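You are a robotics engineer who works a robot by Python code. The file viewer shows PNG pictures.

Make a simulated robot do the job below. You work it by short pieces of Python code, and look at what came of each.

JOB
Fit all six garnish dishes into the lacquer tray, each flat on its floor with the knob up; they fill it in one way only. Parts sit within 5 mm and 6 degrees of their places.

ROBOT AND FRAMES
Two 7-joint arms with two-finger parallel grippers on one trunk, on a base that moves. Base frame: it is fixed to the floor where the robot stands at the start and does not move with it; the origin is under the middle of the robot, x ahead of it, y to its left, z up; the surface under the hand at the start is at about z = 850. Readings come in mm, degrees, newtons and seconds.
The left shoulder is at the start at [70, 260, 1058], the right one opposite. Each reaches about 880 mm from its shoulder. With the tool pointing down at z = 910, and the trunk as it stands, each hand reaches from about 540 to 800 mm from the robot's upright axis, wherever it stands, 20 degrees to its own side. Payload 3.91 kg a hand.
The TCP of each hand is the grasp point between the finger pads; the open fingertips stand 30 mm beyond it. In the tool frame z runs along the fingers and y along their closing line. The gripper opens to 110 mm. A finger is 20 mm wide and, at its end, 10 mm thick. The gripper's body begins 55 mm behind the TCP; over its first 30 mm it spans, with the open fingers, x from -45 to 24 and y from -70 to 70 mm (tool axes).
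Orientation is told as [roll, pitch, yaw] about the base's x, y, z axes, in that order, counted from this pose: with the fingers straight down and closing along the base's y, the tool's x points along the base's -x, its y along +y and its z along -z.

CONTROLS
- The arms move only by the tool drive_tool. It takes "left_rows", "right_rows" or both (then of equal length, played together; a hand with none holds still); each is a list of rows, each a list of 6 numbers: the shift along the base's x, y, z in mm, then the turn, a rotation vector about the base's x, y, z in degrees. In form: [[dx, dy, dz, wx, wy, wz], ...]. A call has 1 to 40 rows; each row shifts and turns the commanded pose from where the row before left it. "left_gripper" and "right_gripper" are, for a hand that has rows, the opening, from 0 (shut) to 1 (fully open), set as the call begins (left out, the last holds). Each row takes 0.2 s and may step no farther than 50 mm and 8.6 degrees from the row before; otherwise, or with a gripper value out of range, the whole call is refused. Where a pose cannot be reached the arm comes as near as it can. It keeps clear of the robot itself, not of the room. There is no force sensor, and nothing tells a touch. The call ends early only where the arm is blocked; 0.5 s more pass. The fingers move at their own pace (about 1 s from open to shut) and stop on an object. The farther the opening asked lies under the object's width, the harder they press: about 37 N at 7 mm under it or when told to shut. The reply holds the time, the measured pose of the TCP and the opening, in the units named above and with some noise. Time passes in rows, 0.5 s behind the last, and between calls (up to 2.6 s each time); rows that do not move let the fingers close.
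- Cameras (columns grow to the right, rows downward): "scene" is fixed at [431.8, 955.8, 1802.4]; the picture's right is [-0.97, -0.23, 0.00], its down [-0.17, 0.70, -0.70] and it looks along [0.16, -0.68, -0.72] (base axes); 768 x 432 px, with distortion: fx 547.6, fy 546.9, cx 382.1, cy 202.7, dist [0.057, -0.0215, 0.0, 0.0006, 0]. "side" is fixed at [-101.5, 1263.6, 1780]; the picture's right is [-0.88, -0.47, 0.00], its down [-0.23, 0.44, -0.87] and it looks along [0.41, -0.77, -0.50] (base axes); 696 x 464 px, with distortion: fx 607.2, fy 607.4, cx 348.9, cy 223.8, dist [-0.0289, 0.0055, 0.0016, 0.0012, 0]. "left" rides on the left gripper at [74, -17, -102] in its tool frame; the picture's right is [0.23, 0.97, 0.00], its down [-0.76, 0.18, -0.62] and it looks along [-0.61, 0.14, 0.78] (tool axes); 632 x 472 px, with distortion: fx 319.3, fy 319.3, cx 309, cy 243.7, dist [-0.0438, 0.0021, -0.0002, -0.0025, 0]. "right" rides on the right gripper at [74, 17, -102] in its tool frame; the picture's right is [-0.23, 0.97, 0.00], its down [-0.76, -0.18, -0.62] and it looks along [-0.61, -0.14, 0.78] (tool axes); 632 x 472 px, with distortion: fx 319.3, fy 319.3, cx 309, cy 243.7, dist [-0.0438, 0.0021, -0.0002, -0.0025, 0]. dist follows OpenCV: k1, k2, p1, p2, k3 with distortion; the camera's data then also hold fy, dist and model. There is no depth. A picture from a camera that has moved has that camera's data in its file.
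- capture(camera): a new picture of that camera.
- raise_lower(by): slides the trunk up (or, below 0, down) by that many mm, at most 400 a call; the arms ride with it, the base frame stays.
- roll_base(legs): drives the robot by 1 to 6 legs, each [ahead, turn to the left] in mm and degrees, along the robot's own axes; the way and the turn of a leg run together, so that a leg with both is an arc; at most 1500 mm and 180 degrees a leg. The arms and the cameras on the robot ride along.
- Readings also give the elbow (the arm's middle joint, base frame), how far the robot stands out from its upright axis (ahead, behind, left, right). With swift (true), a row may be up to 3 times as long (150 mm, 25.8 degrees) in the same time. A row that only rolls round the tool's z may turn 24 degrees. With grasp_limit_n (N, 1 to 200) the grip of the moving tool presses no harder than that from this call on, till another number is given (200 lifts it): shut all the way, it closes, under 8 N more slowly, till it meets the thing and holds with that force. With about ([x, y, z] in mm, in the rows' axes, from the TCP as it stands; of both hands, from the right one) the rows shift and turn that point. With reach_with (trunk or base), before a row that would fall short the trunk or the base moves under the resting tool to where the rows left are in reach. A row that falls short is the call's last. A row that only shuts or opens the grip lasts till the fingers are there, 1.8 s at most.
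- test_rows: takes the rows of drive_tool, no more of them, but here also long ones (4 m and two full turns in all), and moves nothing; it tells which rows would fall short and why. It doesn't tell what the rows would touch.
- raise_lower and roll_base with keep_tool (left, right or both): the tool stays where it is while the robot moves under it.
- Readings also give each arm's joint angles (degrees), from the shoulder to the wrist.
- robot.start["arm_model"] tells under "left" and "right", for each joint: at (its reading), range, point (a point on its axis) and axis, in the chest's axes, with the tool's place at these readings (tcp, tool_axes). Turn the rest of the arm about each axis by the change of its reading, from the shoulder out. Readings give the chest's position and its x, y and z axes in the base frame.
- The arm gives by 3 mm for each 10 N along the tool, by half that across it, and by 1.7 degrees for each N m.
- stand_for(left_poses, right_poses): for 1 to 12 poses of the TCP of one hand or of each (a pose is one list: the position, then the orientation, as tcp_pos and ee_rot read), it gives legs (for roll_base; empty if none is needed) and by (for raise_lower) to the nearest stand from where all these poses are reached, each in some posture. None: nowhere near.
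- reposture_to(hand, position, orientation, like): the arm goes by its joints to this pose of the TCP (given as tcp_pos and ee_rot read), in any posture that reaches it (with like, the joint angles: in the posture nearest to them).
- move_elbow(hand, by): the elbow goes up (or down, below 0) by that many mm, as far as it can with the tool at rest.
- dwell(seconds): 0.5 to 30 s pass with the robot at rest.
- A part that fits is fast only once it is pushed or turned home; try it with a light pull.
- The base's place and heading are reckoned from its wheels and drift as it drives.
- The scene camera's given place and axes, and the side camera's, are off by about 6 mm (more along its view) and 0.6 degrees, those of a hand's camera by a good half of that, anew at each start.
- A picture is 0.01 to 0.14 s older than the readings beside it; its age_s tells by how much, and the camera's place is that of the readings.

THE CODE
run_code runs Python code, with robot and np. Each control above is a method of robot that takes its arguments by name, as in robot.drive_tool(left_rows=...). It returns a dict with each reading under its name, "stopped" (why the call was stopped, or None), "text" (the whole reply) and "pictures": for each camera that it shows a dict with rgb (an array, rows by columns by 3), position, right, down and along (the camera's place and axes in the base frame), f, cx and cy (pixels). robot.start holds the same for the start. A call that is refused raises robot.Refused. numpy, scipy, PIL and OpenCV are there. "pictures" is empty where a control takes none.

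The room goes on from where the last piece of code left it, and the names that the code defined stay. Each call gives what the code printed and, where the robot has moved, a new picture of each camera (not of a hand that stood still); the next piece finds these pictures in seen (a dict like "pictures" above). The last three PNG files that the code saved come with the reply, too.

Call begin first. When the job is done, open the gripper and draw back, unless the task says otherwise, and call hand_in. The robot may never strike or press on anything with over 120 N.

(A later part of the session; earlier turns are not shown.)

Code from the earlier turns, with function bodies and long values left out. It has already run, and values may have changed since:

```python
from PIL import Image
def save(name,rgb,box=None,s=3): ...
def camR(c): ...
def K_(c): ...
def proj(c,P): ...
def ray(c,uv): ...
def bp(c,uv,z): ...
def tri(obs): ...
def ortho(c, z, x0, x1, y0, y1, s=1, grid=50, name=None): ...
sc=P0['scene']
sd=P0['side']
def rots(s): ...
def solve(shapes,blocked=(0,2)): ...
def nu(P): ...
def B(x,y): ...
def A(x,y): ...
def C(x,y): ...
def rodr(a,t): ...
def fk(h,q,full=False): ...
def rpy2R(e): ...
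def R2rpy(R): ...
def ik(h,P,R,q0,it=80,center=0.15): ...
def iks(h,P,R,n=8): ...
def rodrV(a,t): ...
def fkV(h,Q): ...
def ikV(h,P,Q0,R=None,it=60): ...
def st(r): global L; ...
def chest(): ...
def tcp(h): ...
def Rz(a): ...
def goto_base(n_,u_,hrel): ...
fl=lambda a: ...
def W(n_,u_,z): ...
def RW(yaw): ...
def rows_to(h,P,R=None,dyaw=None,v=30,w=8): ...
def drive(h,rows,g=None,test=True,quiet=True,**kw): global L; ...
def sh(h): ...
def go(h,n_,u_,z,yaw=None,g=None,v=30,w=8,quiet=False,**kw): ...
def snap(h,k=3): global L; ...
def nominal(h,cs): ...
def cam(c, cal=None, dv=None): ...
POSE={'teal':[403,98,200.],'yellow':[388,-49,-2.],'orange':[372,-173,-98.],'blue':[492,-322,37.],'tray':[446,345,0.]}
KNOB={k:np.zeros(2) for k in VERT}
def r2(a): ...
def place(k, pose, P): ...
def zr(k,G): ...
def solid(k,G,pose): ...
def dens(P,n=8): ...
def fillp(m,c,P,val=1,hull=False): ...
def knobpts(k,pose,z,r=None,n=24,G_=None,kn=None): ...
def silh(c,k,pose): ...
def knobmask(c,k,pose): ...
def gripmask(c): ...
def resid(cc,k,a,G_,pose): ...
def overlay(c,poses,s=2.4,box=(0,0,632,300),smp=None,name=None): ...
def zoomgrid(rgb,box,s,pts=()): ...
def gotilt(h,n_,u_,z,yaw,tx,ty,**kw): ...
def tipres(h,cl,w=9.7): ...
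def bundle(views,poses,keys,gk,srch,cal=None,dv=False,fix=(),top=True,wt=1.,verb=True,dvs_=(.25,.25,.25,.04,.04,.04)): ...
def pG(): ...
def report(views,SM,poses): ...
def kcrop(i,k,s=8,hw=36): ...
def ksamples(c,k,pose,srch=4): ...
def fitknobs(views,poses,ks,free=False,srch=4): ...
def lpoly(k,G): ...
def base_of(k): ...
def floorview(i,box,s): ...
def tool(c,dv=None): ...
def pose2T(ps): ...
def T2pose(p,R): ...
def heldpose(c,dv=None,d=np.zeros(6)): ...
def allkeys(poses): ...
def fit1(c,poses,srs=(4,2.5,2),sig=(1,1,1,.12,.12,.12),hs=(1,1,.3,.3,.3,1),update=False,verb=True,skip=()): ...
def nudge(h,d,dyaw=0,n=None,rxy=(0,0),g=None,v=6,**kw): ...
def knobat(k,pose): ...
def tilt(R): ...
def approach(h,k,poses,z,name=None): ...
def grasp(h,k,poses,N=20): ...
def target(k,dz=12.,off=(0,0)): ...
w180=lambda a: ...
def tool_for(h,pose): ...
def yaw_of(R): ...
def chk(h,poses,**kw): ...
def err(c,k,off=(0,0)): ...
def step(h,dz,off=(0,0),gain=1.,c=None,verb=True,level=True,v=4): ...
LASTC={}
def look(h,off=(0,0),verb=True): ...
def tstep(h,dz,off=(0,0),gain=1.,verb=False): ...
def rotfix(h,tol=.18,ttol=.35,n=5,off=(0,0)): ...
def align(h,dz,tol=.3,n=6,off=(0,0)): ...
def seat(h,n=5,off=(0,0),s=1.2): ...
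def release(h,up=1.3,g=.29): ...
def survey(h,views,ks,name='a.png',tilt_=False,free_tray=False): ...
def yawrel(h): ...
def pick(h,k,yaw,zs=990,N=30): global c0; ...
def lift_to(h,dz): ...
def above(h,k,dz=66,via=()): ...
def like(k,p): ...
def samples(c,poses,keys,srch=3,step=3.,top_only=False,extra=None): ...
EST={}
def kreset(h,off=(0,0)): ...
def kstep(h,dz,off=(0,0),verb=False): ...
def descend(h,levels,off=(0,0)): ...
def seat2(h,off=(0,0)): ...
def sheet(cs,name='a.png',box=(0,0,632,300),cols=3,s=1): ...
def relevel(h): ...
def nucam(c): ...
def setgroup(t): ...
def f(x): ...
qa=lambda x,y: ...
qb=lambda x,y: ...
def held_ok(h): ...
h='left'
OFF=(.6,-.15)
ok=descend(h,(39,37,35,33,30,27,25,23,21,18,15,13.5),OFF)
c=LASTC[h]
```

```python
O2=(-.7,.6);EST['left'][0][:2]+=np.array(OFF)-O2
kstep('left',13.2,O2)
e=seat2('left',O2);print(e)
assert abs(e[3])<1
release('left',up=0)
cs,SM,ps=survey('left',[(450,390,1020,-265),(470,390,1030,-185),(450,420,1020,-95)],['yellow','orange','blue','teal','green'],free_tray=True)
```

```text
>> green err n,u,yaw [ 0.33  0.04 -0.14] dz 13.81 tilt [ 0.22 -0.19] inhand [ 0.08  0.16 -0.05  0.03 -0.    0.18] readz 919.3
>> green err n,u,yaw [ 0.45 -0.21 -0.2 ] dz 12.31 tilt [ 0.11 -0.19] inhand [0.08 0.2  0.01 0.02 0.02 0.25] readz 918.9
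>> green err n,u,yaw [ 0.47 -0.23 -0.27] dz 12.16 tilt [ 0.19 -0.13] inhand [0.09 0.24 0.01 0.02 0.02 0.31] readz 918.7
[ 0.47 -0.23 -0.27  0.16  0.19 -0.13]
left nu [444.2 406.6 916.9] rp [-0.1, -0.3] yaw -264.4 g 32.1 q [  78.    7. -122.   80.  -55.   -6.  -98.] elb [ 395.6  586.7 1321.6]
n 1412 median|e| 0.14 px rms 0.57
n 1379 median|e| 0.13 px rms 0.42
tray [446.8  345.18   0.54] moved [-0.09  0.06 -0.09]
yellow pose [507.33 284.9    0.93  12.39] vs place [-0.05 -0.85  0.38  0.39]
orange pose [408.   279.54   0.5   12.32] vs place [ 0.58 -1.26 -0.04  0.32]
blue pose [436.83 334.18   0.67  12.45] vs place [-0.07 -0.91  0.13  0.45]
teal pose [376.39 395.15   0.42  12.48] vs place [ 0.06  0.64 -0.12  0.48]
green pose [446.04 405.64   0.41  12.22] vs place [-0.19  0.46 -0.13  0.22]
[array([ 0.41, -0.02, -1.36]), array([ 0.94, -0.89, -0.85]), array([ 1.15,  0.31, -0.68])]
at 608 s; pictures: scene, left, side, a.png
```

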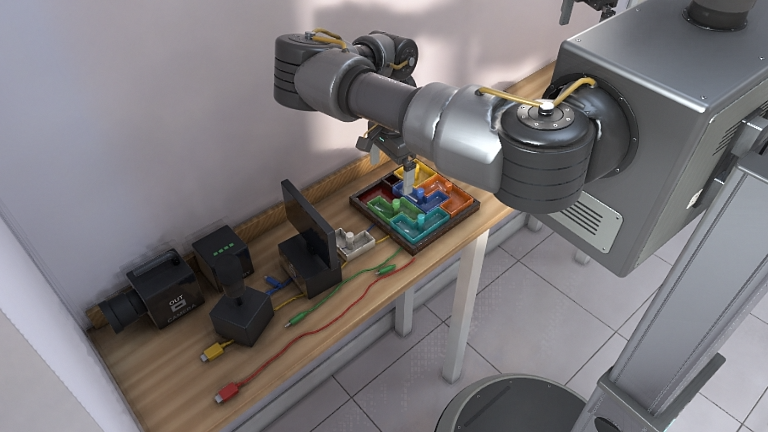

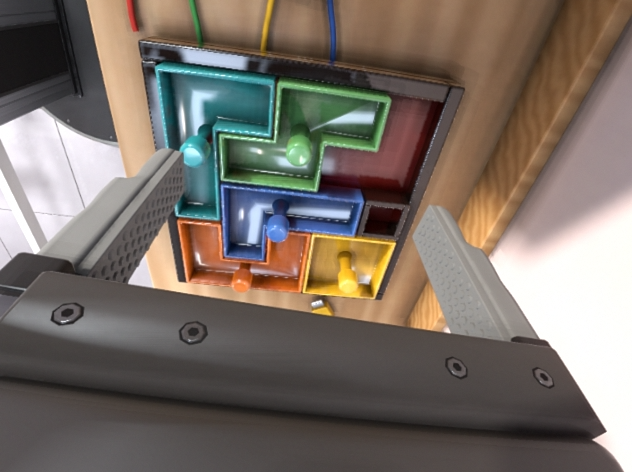

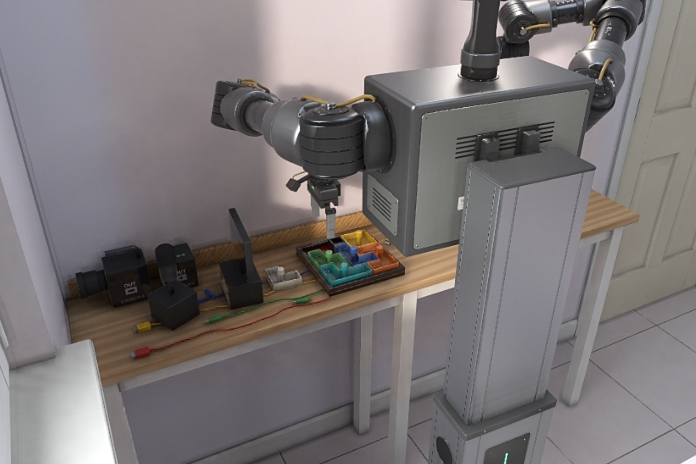

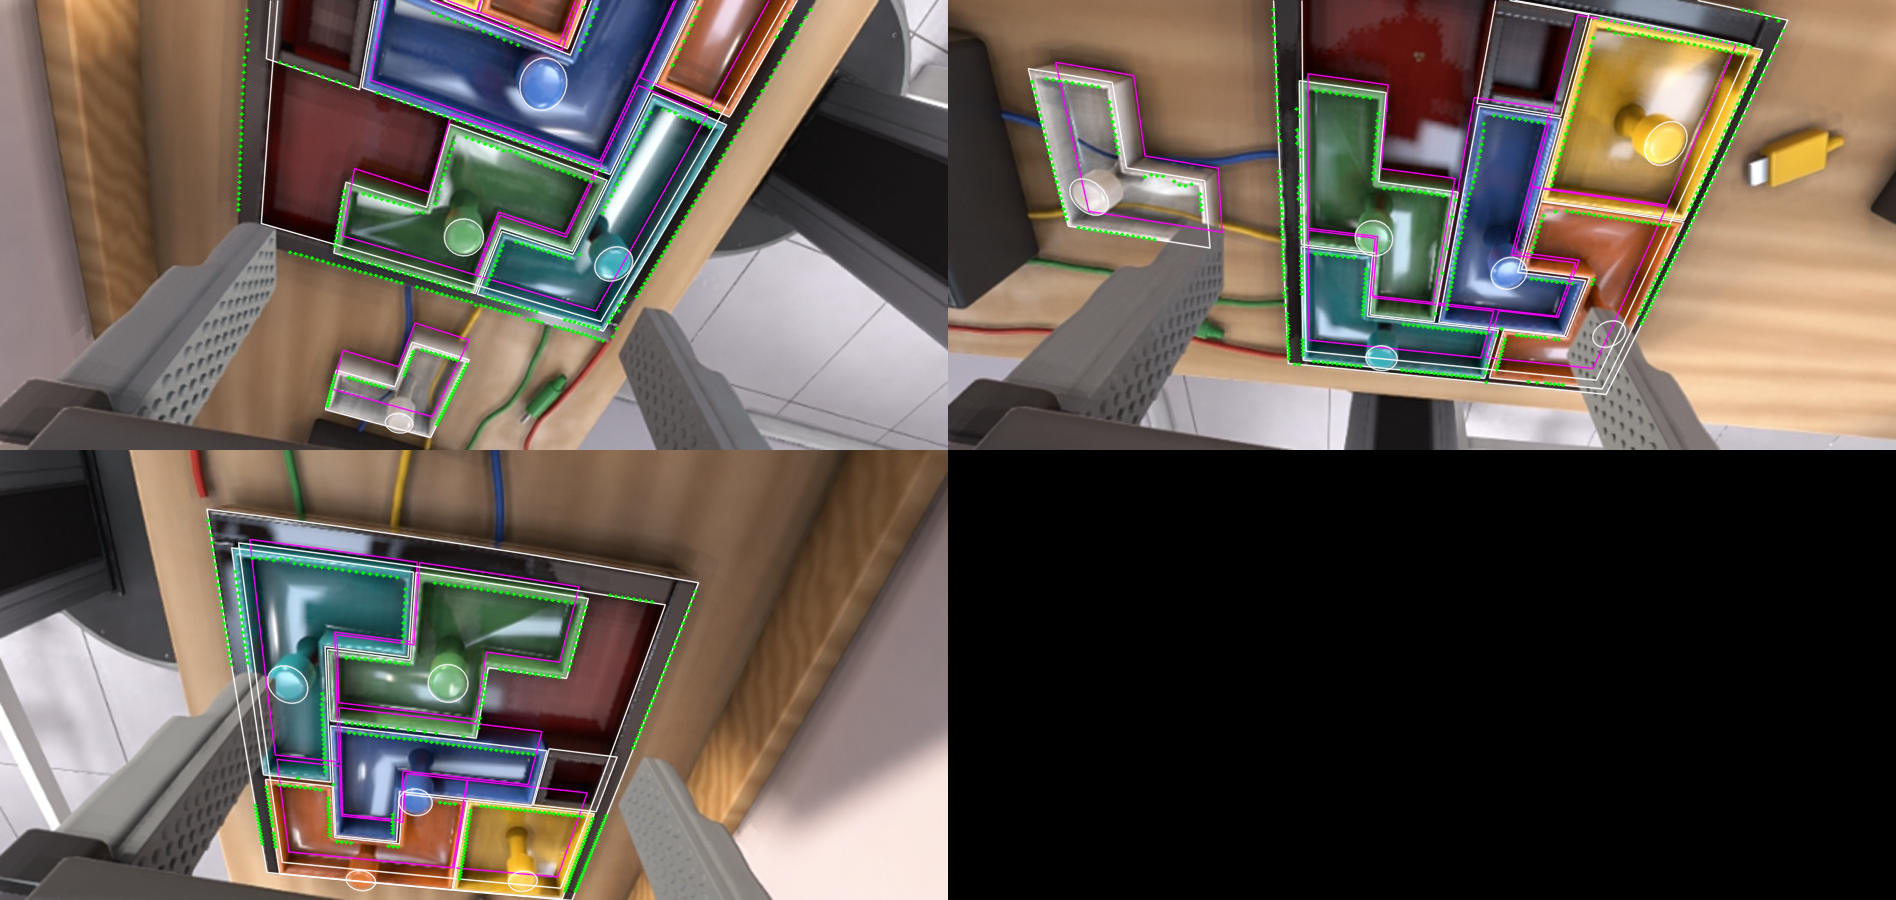

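```python
for k in('yellow','orange','blue','teal','green'): POSE[k][3]=12.3
KNOB['white']=np.array([2.15,-2.15])
go('left',430,420,1020,-270,g=.33)
go('left',444,530,1000,-270,v=15)
cw0=snap('left',2)
pick('left','white',-270,zs=985)
relevel('left');sh('left')
```

```text
left nu [ 432.7  418.4 1019.3] rp [0.0, 0.3] yaw -269.9 g 36.1 q [  95.   10. -125.  100.  -55.   -1.  -90.] elb [ 403.8  610.6 1415.8]
left nu [443.7 532.9 998.5] rp [0.0, 0.3] yaw -269.9 g 36.1 q [  93.   27. -125.  103.  -56.   -5. -104.] elb [ 382.5  718.5 1397.8]
left nu [443.6 544.4 985.8] rp [0.1, -0.5] yaw -269.9 g 36.1 q [  90.   28. -124.  101.  -57.   -6. -107.] elb [ 377.9  722.8 1381.3]
left nu [444.4 546.6 941.4] rp [-0.1, -0.2] yaw -269.9 g 36.1 q [  84.   27. -125.   94.  -53.   -8. -111.] elb [ 379.5  719.1 1352.1]
 dv [-0.73 -1.6  -0.2  -0.01  0.    0.  ] inhand  
   tray[2:0.2(5)] white[0:-0.0(25) 1:-0.1(20) 2:-0.0(16)] white_in[0:-0.0(15) 1:0.1(15) 5:-0.4(13)]
 true tcp [444.36 545.81 941.75] knob - grip point [-0.06 -0.15] tilt fix [-0.19  0.2 ]
left nu [444.3 544.7 906.2] rp [0.1, 0.2] yaw -270.0 g 36.1 q [  78.   26. -122.   89.  -52.  -10. -116.] elb [ 373.4  717.1 1318.7]
 dv [-0.21  0.56  0.18  0.   -0.    0.  ] inhand  
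   white[0:-0.0(17) 1:0.0(14) 2:-0.0(15)] white_in[0:0.0(14) 1:0.3(8) 5:-0.1(13)]
 true tcp [443.94 545.66 906.43] knob - grip point [0.51 0.15] tilt fix [ 0.2 -0.2]
left nu [444.6 545.1 906.1] rp [0.2, 0.2] yaw -269.9 g 16.8 q [  78.   26. -122.   89.  -52.  -10. -116.] elb [ 373.4  717.1 1318.7]
 dv [ 0. -0. -0.  0.  0.  0.] inhand [ 0.05 -0.55  0.11 -0.04 -0.06  0.14] 
   white[0:0.0(23) 1:-0.1(8) 2:0.0(16)] white_in[0:0.0(12) 1:0.1(11) 5:-0.0(13)]
[447.19 542.87 177.19  -0.29  -0.06  -0.04] [ 2.03 -2.53 36.5 ]
 dv [-0. -0.  0. -0.  0. -0.] inhand [-0.02  0.    0.02 -0.04 -0.07  0.02] 
   white[0:-0.0(23) 1:-0.1(8) 2:0.0(16)] white_in[0:0.0(13) 1:0.1(11) 5:-0.0(13)]
   white [447.01 544.13 177.17   3.49  -0.12  -0.14] g 16.8
 dv [ 0. -0.  0. -0. -0. -0.] inhand [-0.01 -0.   -0.   -0.05 -0.02  0.01] 
   white[0:-0.0(23) 1:-0.1(8) 2:-0.0(16)] white_in[0:0.1(14) 1:0.1(11) 5:-0.0(13)]
   white [447.98 543.89 177.18  14.16  -0.07  -0.14] g 16.8
 dv [ 0.  0.  0.  0. -0. -0.] inhand [ 0.01  0.01  0.01 -0.   -0.    0.02] 
   white[0:-0.0(23) 1:-0.1(8) 2:0.0(16)] white_in[0:0.1(14) 1:0.1(11) 5:-0.1(13)]
[ 2.04 -2.52 36.51]
left nu [445.6 546.  920.5] rp [0.2, 0.2] yaw -269.9 g 16.8 q [  80.   27. -122.   91.  -53.  -10. -114.] elb [ 370.7  716.  1324.1]
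at 630 s; pictures: scene, left, side, a.png
```

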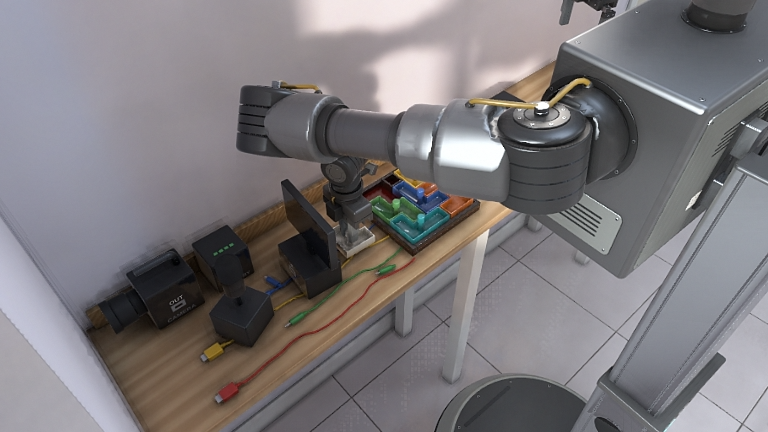

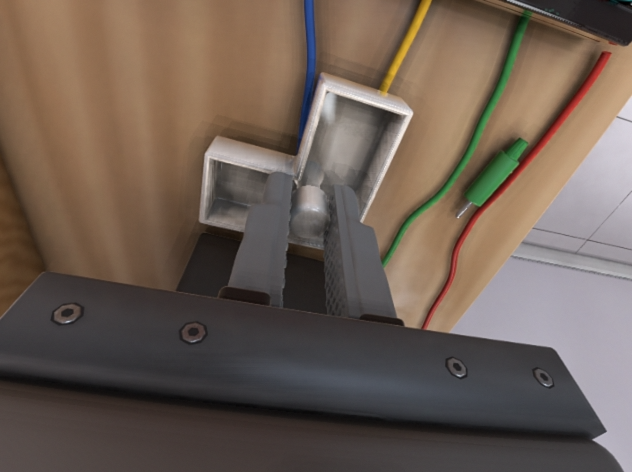

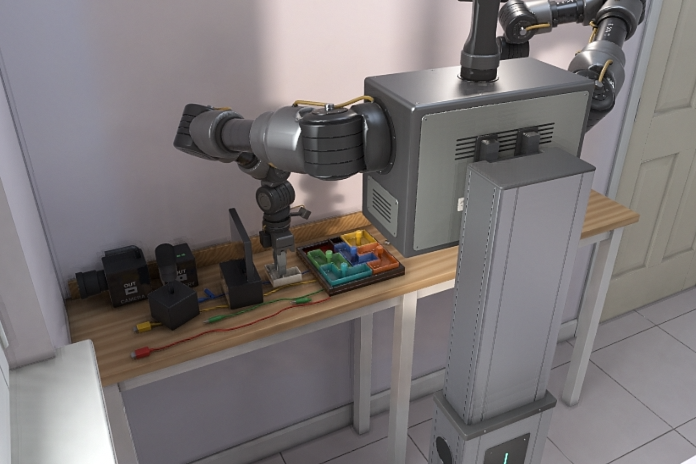

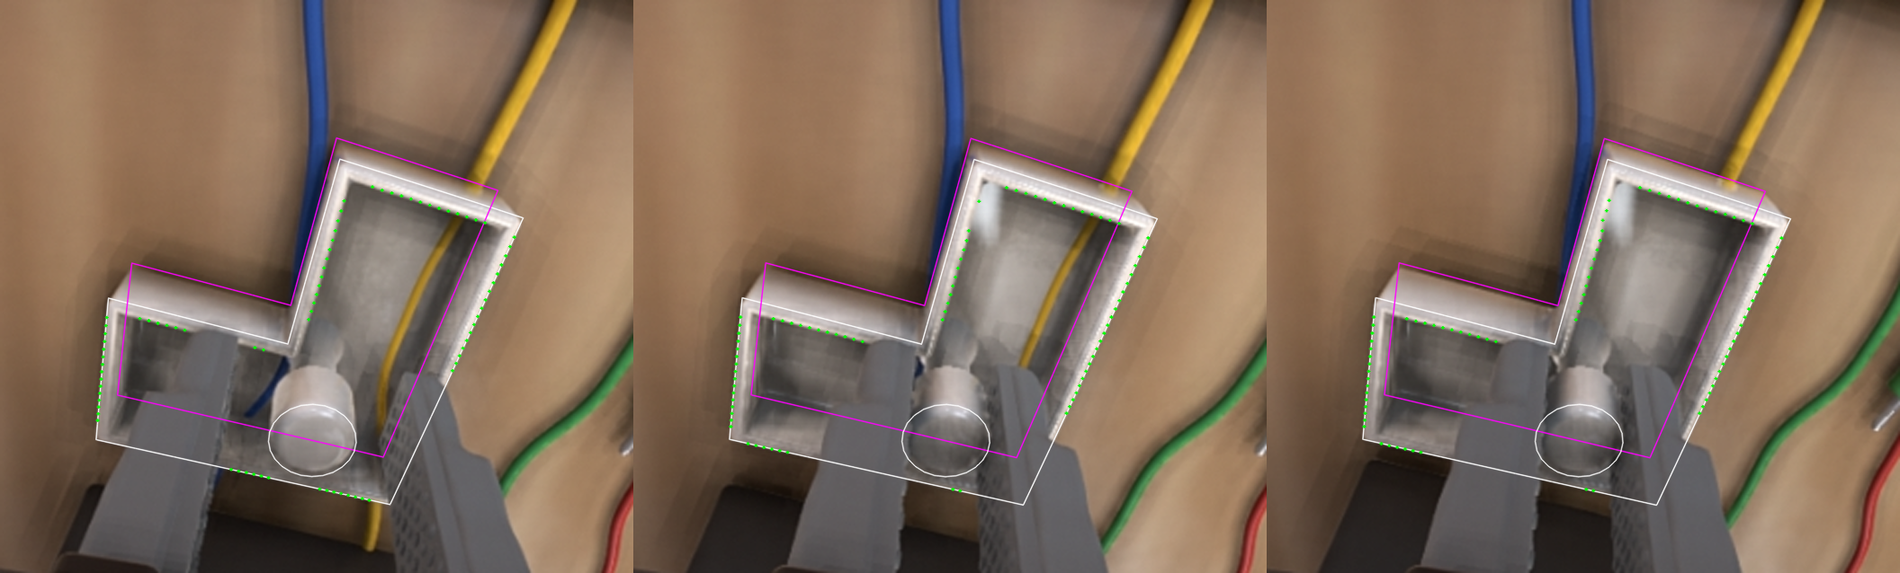

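```python
lift_to('left',78);held_ok('left')
c=above('left','white',78,[(435,430,-270),(435,420,-87)])
OFF=(0,0.05)
c=step('left',42,OFF);rotfix('left',off=OFF)
c=LASTC['left'];overlay(c,c['poses'],3,(20,0,520,300),c['sm'],'a.png');
```

```text
left nu [434.4 432.2 983.9] rp [0.2, 0.1] yaw -269.9 g 16.8 q [  84.   14. -116.   94.  -63.   -8.  -98.] elb [ 399.7  636.5 1358.1]
left nu [435.1 418.8 984. ] rp [0.0, 0.4] yaw -87.3 g 16.8 q [  80.   14. -109.   92.  -70.  -11.   82.] elb [ 397.   628.9 1339.5]
left nu [514.9 395.6 983.5] rp [0.3, 0.4] yaw -86.5 g 16.8 q [  80.    6. -109.   68.  -68.   -2.   69.] elb [ 400.7  579.4 1337.7]
 dv [ 0.58  0.88  0.69  0.    0.   -0.01] inhand [ 0.01  0.01 -0.08 -0.01 -0.    0.13] 
   tray[0:0.2(13) 2:0.1(79)] trayin[3:0.9(9)] yellow[0:-0.2(19)] orange[2:-0.0(30)] orange_in[1:-0.3(8) 2:0.1(15) 3:-0.2(13) 6:-0.4(23) 7:0.0(5)] blue_in[2:-0.0(7) 5:0.0(29)] teal[3:0.1(12) 4:-0.1(21)] teal_in[2:-0.0(28) 4:-0.2(13)] green[0:0.2(16) 1:-0.2(17) 3:0.1(25)] green_in[1:0.6(17) 4:1.0(10) 7:-0.1(33)] white[0:-0.0(23) 1:0.0(8) 2:-0.1(16)] white_in[0:-0.0(14) 1:-0.0(10) 5:0.0(13)]
>> white err n,u,yaw [-0.05 -0.78 -0.16] dz 77.62 tilt [-0.05  0.14] inhand [ 0.01  0.01 -0.08 -0.01 -0.    0.13] readz 983.2
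 dv [-0.81  0.3   0.58  0.    0.01 -0.  ] inhand [ 0.02  0.02 -0.06 -0.   -0.01  0.1 ] 
   tray[0:-0.0(8) 2:-0.3(9)] yellow_in[3:-0.3(8)] orange[2:0.0(11)] orange_in[2:0.0(9) 3:-0.3(13) 6:-0.3(7) 7:-0.1(9)] blue_in[5:0.1(33)] teal[3:0.2(16)] teal_in[2:0.1(28) 4:0.2(13) 5:-0.7(4)] green[0:0.4(16) 1:0.4(17) 3:-0.0(35)] green_in[1:-0.1(17) 4:0.5(4) 7:0.0(33)] white[0:-0.0(23) 1:-0.0(8) 2:-0.1(16)] white_in[0:-0.0(14) 1:0.1(8) 5:-0.0(13)]
>> white err n,u,yaw [ 0.18 -0.23 -0.18] dz 42.32 tilt [-0.19 -0.41] inhand [ 0.02  0.02 -0.06 -0.   -0.01  0.1 ] readz 948.1
>> white err n,u,yaw [ 0.33  0.44 -0.1 ] dz 42.17 tilt [0.19 0.1 ] inhand [ 0.02  0.02 -0.06 -0.   -0.01  0.11] readz 948.1
at 650 s; pictures: scene, left, side, a.png
```

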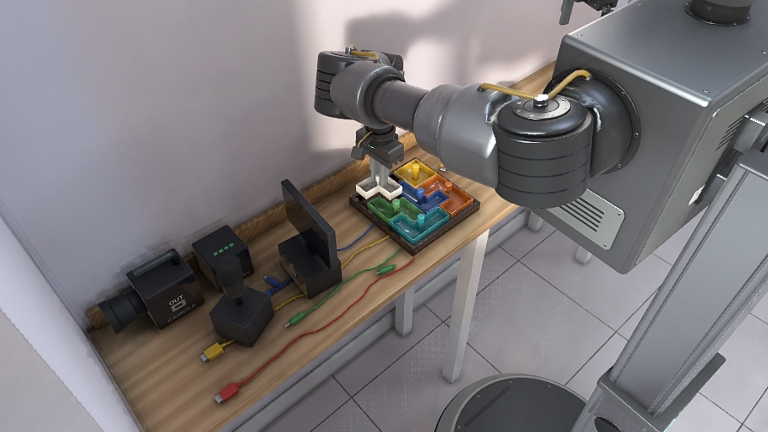

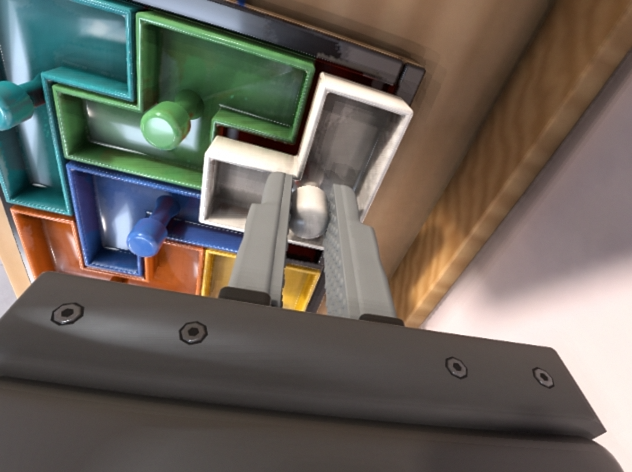

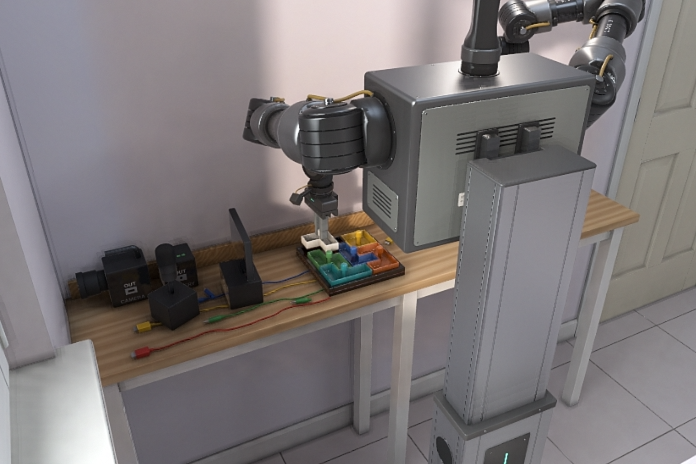

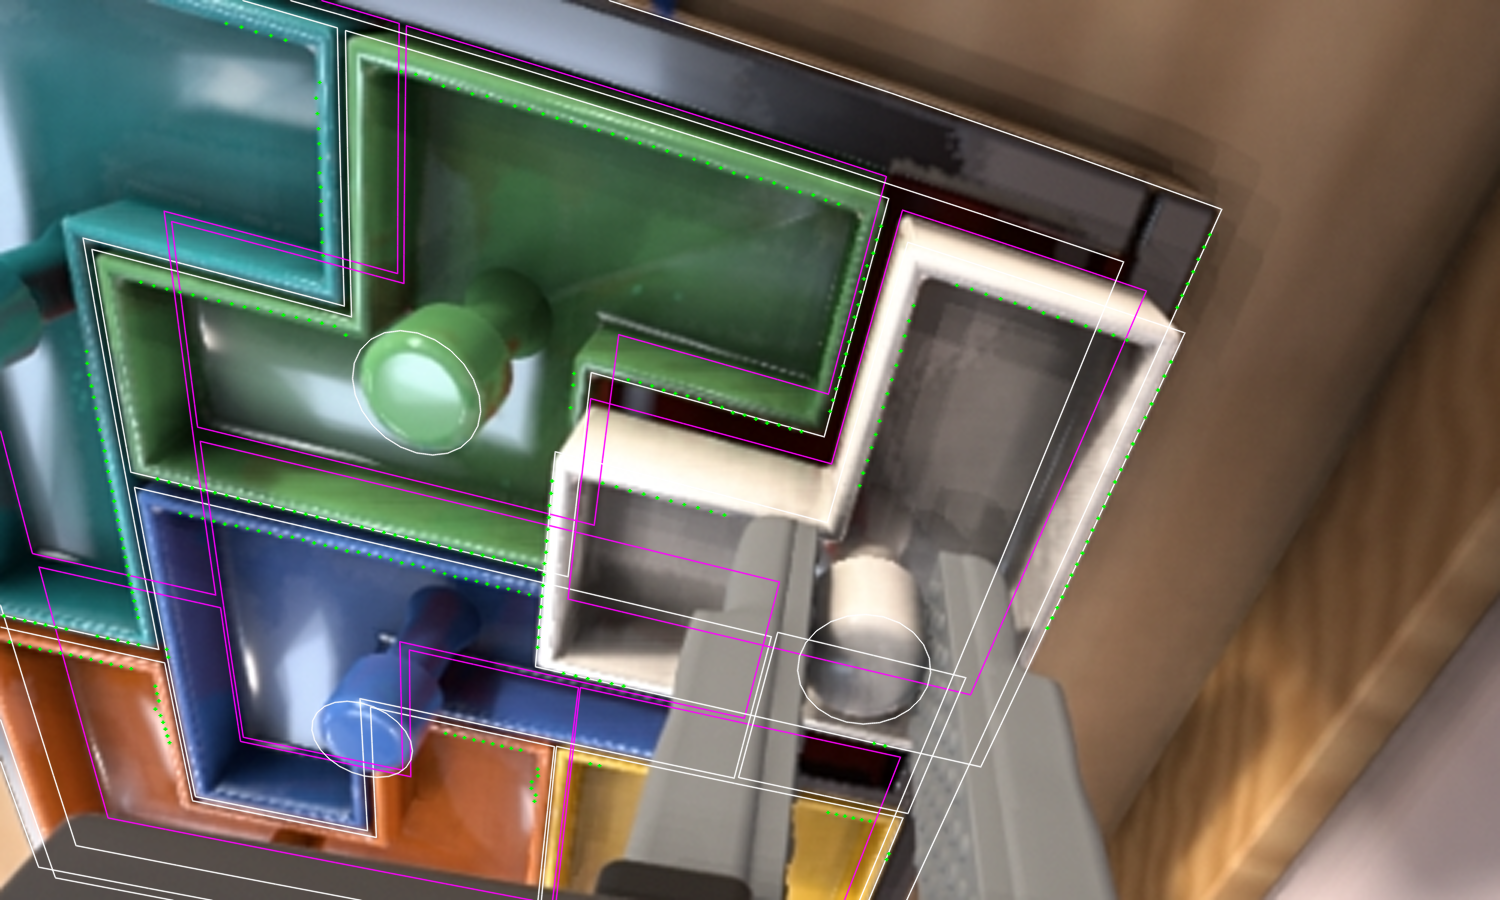

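```python
h='left';OFF=(.1,.1);kreset(h,OFF)
ok=descend(h,(39,37,35,33,31,28,25,23,21,18,15,13.5),OFF);c=LASTC[h];print(ok)
overlay(c,c['poses'],3,(20,0,520,300),c['sm'],'a.png');
```

```text
>> white err n,u,yaw [-1.04 -0.03 -0.09] dz 38.49 tilt [0.18 0.1 ] inhand [ 0.02  0.02 -0.07  0.   -0.01  0.11] readz 944.5
>> white err n,u,yaw [ 0.53 -0.55 -0.09] dz 37.31 tilt [0.19 0.1 ] inhand [ 0.01  0.03 -0.04 -0.   -0.01  0.1 ] readz 944.0
>> white err n,u,yaw [-0.   -0.24 -0.12] dz 35.12 tilt [0.19 0.1 ] inhand [ 0.02  0.02 -0.08 -0.   -0.01  0.13] readz 941.9
>> white err n,u,yaw [-0.34  0.02 -0.13] dz 32.69 tilt [0.18 0.11] inhand [ 0.01 -0.   -0.05  0.01 -0.01  0.14] readz 939.3
>> white err n,u,yaw [ 0.38 -0.31 -0.14] dz 31.36 tilt [0.18 0.11] inhand [ 0.01 -0.01 -0.05  0.01 -0.02  0.15] readz 938.1
>> white err n,u,yaw [ 0.18  0.22 -0.09] dz 28.01 tilt [0.19 0.09] inhand [-0.01  0.08  0.   -0.01 -0.01  0.1 ] readz 933.6
>> white err n,u,yaw [ 0.16 -0.15 -0.06] dz 25.01 tilt [0.2  0.07] inhand [-0.02  0.1   0.03 -0.02 -0.    0.07] readz 931.1
>> white err n,u,yaw [ 0.4  -0.17 -0.09] dz 23.60 tilt [0.2  0.07] inhand [-0.    0.07 -0.01 -0.02 -0.    0.1 ] readz 929.6
>> white err n,u,yaw [-0.59  0.92 -0.09] dz 22.24 tilt [0.21 0.07] inhand [-0.    0.08  0.01 -0.02  0.    0.11] readz 928.5
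>> white err n,u,yaw [ 0.01  0.75 -0.1 ] dz 17.84 tilt [0.2  0.08] inhand [-0.    0.07 -0.01 -0.02 -0.    0.12] readz 925.4
>> white err n,u,yaw [-0.72  0.05 -0.1 ] dz 14.98 tilt [0.2  0.09] inhand [-0.    0.07 -0.02 -0.02  0.    0.11] readz 922.0
>> white err n,u,yaw [-0.22  0.17 -0.1 ] dz 13.43 tilt [0.2  0.08] inhand [-0.01  0.07 -0.02 -0.02  0.    0.12] readz 920.0
True
at 670 s; pictures: scene, left, side, a.png
```

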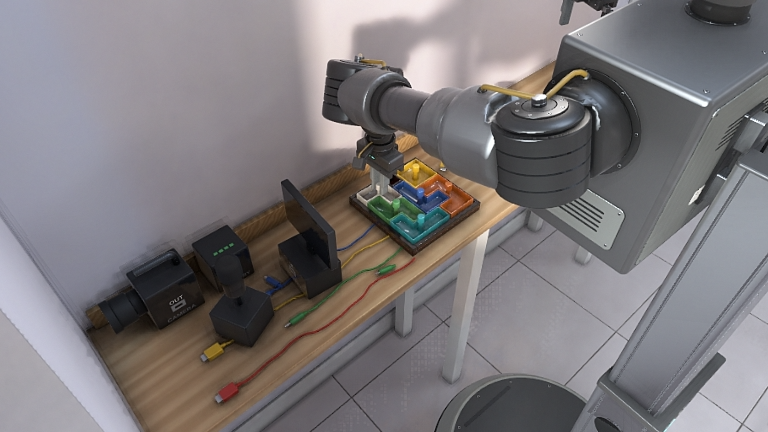

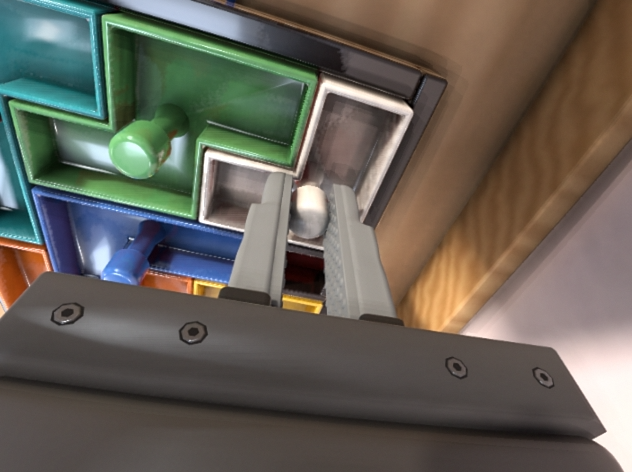

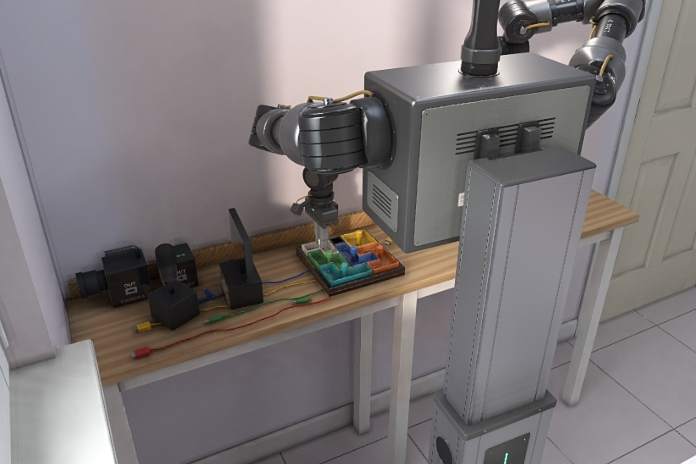

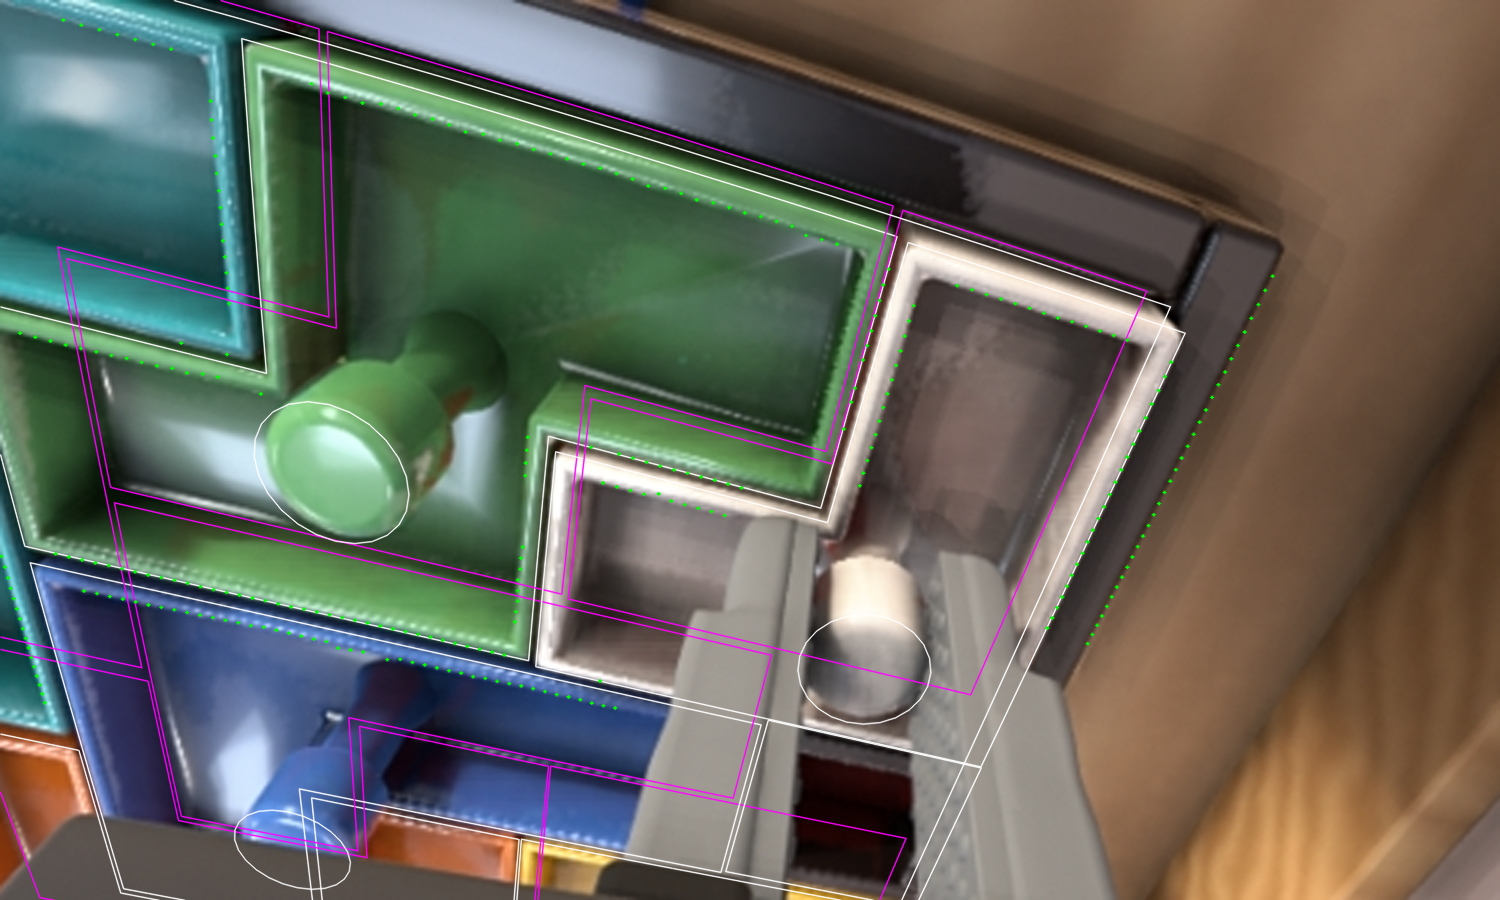

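```python
e=seat2('left',OFF);print(e)
assert abs(e[3])<1
release('left',up=0)
go('left',470,410,1040,-90,quiet=True)
ALL=['yellow','orange','blue','teal','green','white']
cs,SM,ps=survey('left',[(450,410,1050,-90),(420,380,1060,-35),(480,370,1060,-180),(450,350,1060,-265)],ALL,tilt_=True,free_tray=True)
```

```text
>> white err n,u,yaw [ 0.22  0.15 -0.09] dz 12.10 tilt [0.19 0.19] inhand [-0.01  0.05 -0.03 -0.01  0.    0.11] readz 918.3
>> white err n,u,yaw [ 0.08 -0.26 -0.25] dz 12.14 tilt [ 0.1  -0.01] inhand [-0.01  0.05 -0.02 -0.01 -0.    0.12] readz 918.2
[ 0.08 -0.26 -0.25  0.14  0.1  -0.01]
left nu [515.1 396.9 917.1] rp [0.1, 0.4] yaw -86.6 g 31.9 q [  74.    2. -114.   56.  -61.   -1.   63.] elb [ 387.1  555.9 1297.6]
n 2085 median|e| 0.13 px rms 0.80
n 2065 median|e| 0.12 px rms 0.47
tray [446.65 344.52   0.65] moved [-0.16 -0.66  0.1 ]
yellow pose [507.38 284.22   0.86  12.19  -0.25  -0.13] vs place [ 0.06 -0.98  0.21  0.19 -0.25 -0.13]
orange pose [407.8  278.66   0.65  12.02  -0.39   0.15] vs place [ 0.42 -1.41 -0.    0.02 -0.39  0.15]
blue pose [436.89 333.34   0.56  12.28  -0.32  -0.15] vs place [ 0.13 -1.07 -0.09  0.28 -0.32 -0.15]
teal pose [376.23 394.5    0.4   12.65   0.35   0.16] vs place [ 0.14  0.78 -0.25  0.65  0.35  0.16]
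green pose [445.97 405.06   0.46  11.88   0.64   0.2 ] vs place [ 0.    0.54 -0.19 -0.12  0.64  0.2 ]
white pose [513.04 398.81   0.5   12.27  -0.16  -0.21] vs place [ 0.33  0.21 -0.15  0.27 -0.16 -0.21]
[array([-0.03,  0.78, -0.27]), array([ 0.08, -0.26,  0.21]), array([ 0.51, -0.42, -0.44]), array([-0.57, -0.09, -0.82])]
at 693 s; pictures: scene, left, side, a.png
```

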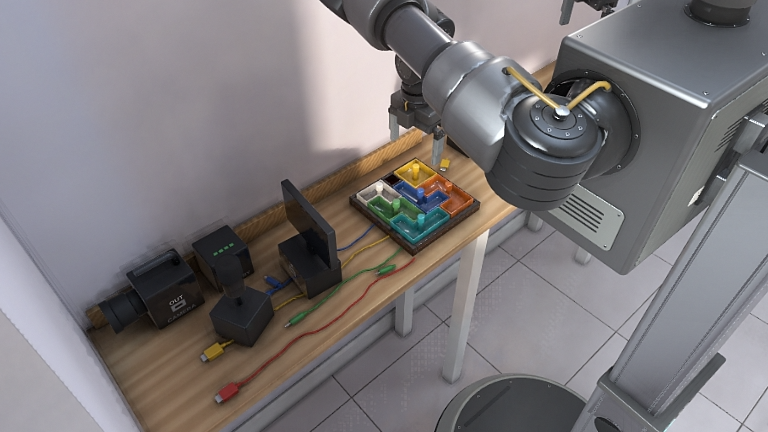

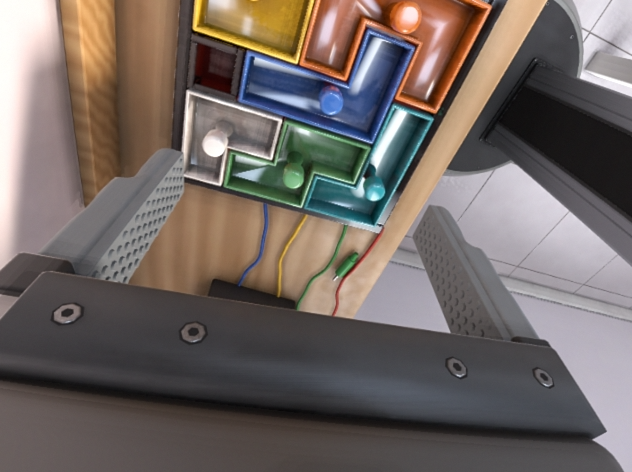

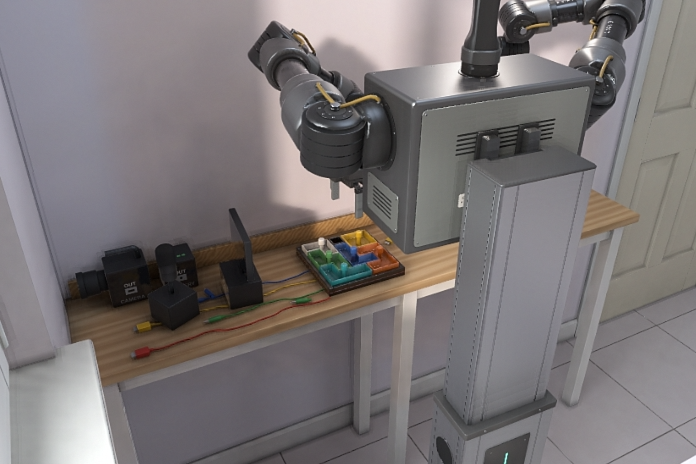

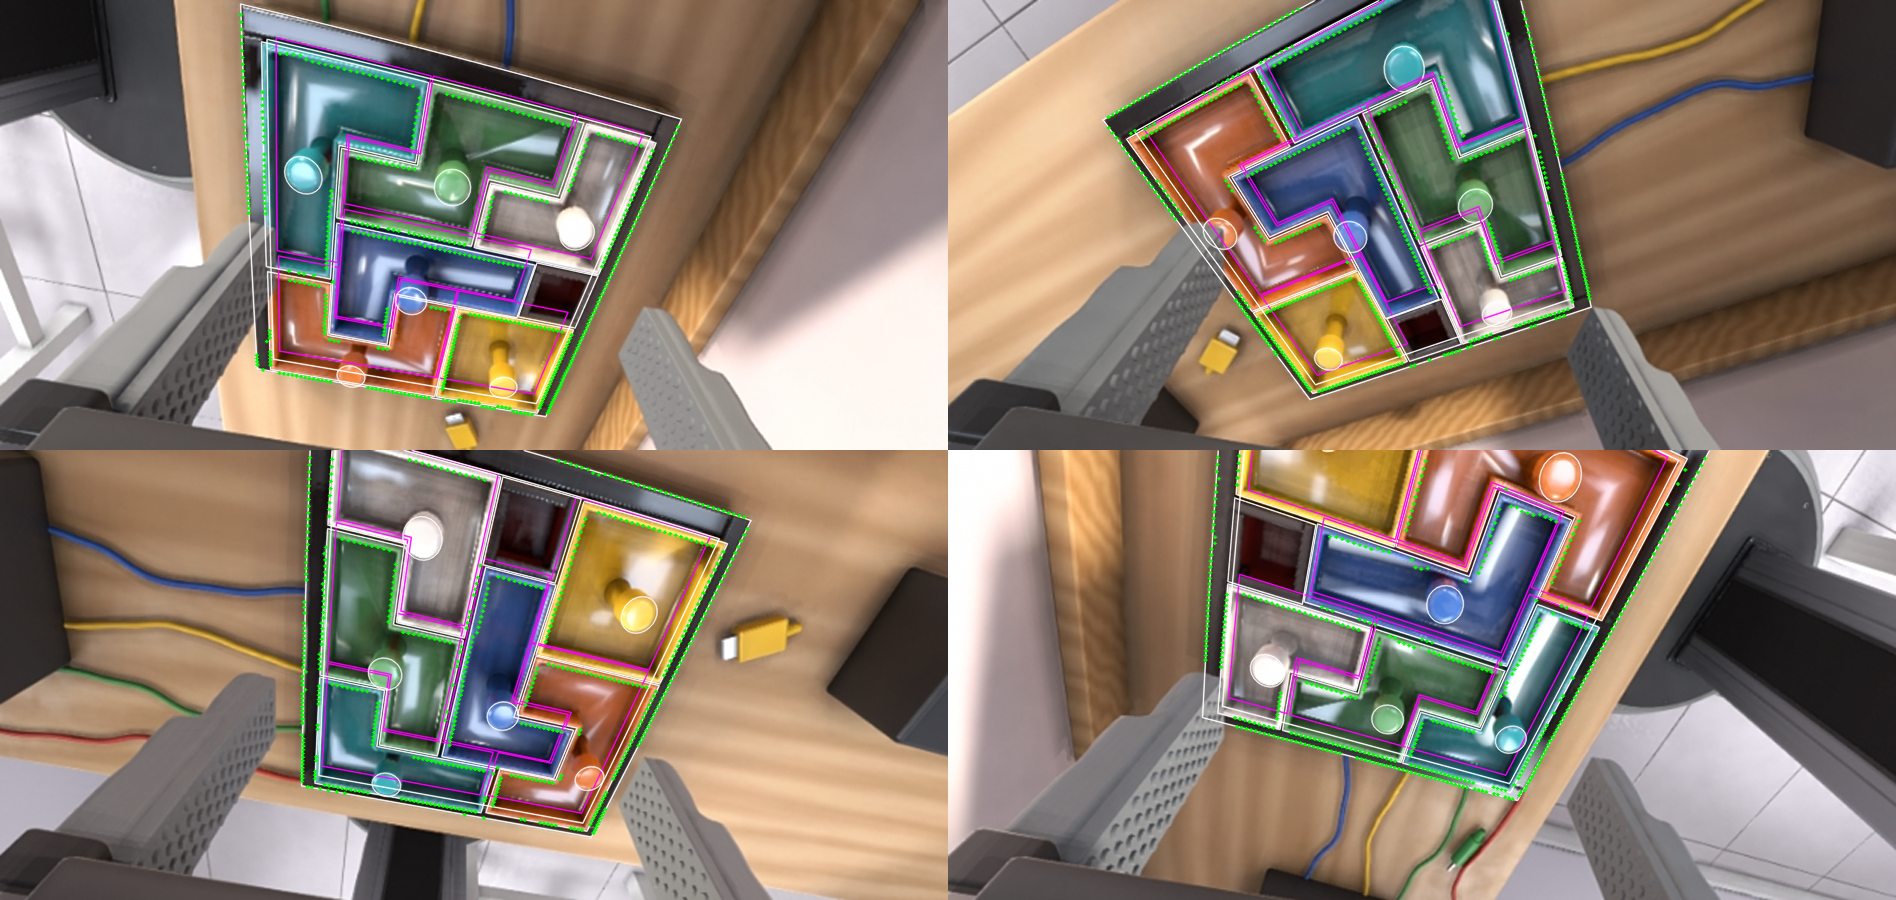

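```python
go('left',400,450,1240,-200,g=1.)
r=robot.dwell(seconds=3);st(r)
f_=robot.capture(camera='scene')['pictures']['scene'];g_=robot.capture(camera='side')['pictures']['side']
Image.fromarray(np.vstack([zoomgrid(sc['rgb'],(80,80,600,420),2),zoomgrid(f_['rgb'],(80,80,600,420),2)])).save('a.png')
Image.fromarray(np.vstack([zoomgrid(sd['rgb'],(50,180,480,380),3),zoomgrid(g_['rgb'],(50,180,480,380),3)])).save('b.png')
```

```text
left nu [ 400.5  448.8 1239.2] rp [0.1, 0.3] yaw -200.2 g 110.1 q [ 120.   20. -113.  120.  -65.   18.  -10.] elb [ 353.1  674.2 1587.1]
t 698.2 stopped None base [149.0, 290.6, -36.9] chest [145.7, 295.4, 1413.0]
  left [585.7, 137.5, 1238.8] [0.2, 0.3, 124.6] 110.1 [119.8, 19.8, -113.2, 119.8, -65.3, 17.9, -10.0] [676.4, 347.2, 1584.3]
  right [260.6, -243.5, 1228.8] [0.1, 0.1, 34.8] 110.0 [126.8, 52.8, -124.6, 127.2, -74.0, 14.7, 87.8] [36.8, -308.7, 1548.8]
at 698 s; pictures: scene, left, side, a.png, b.png
```

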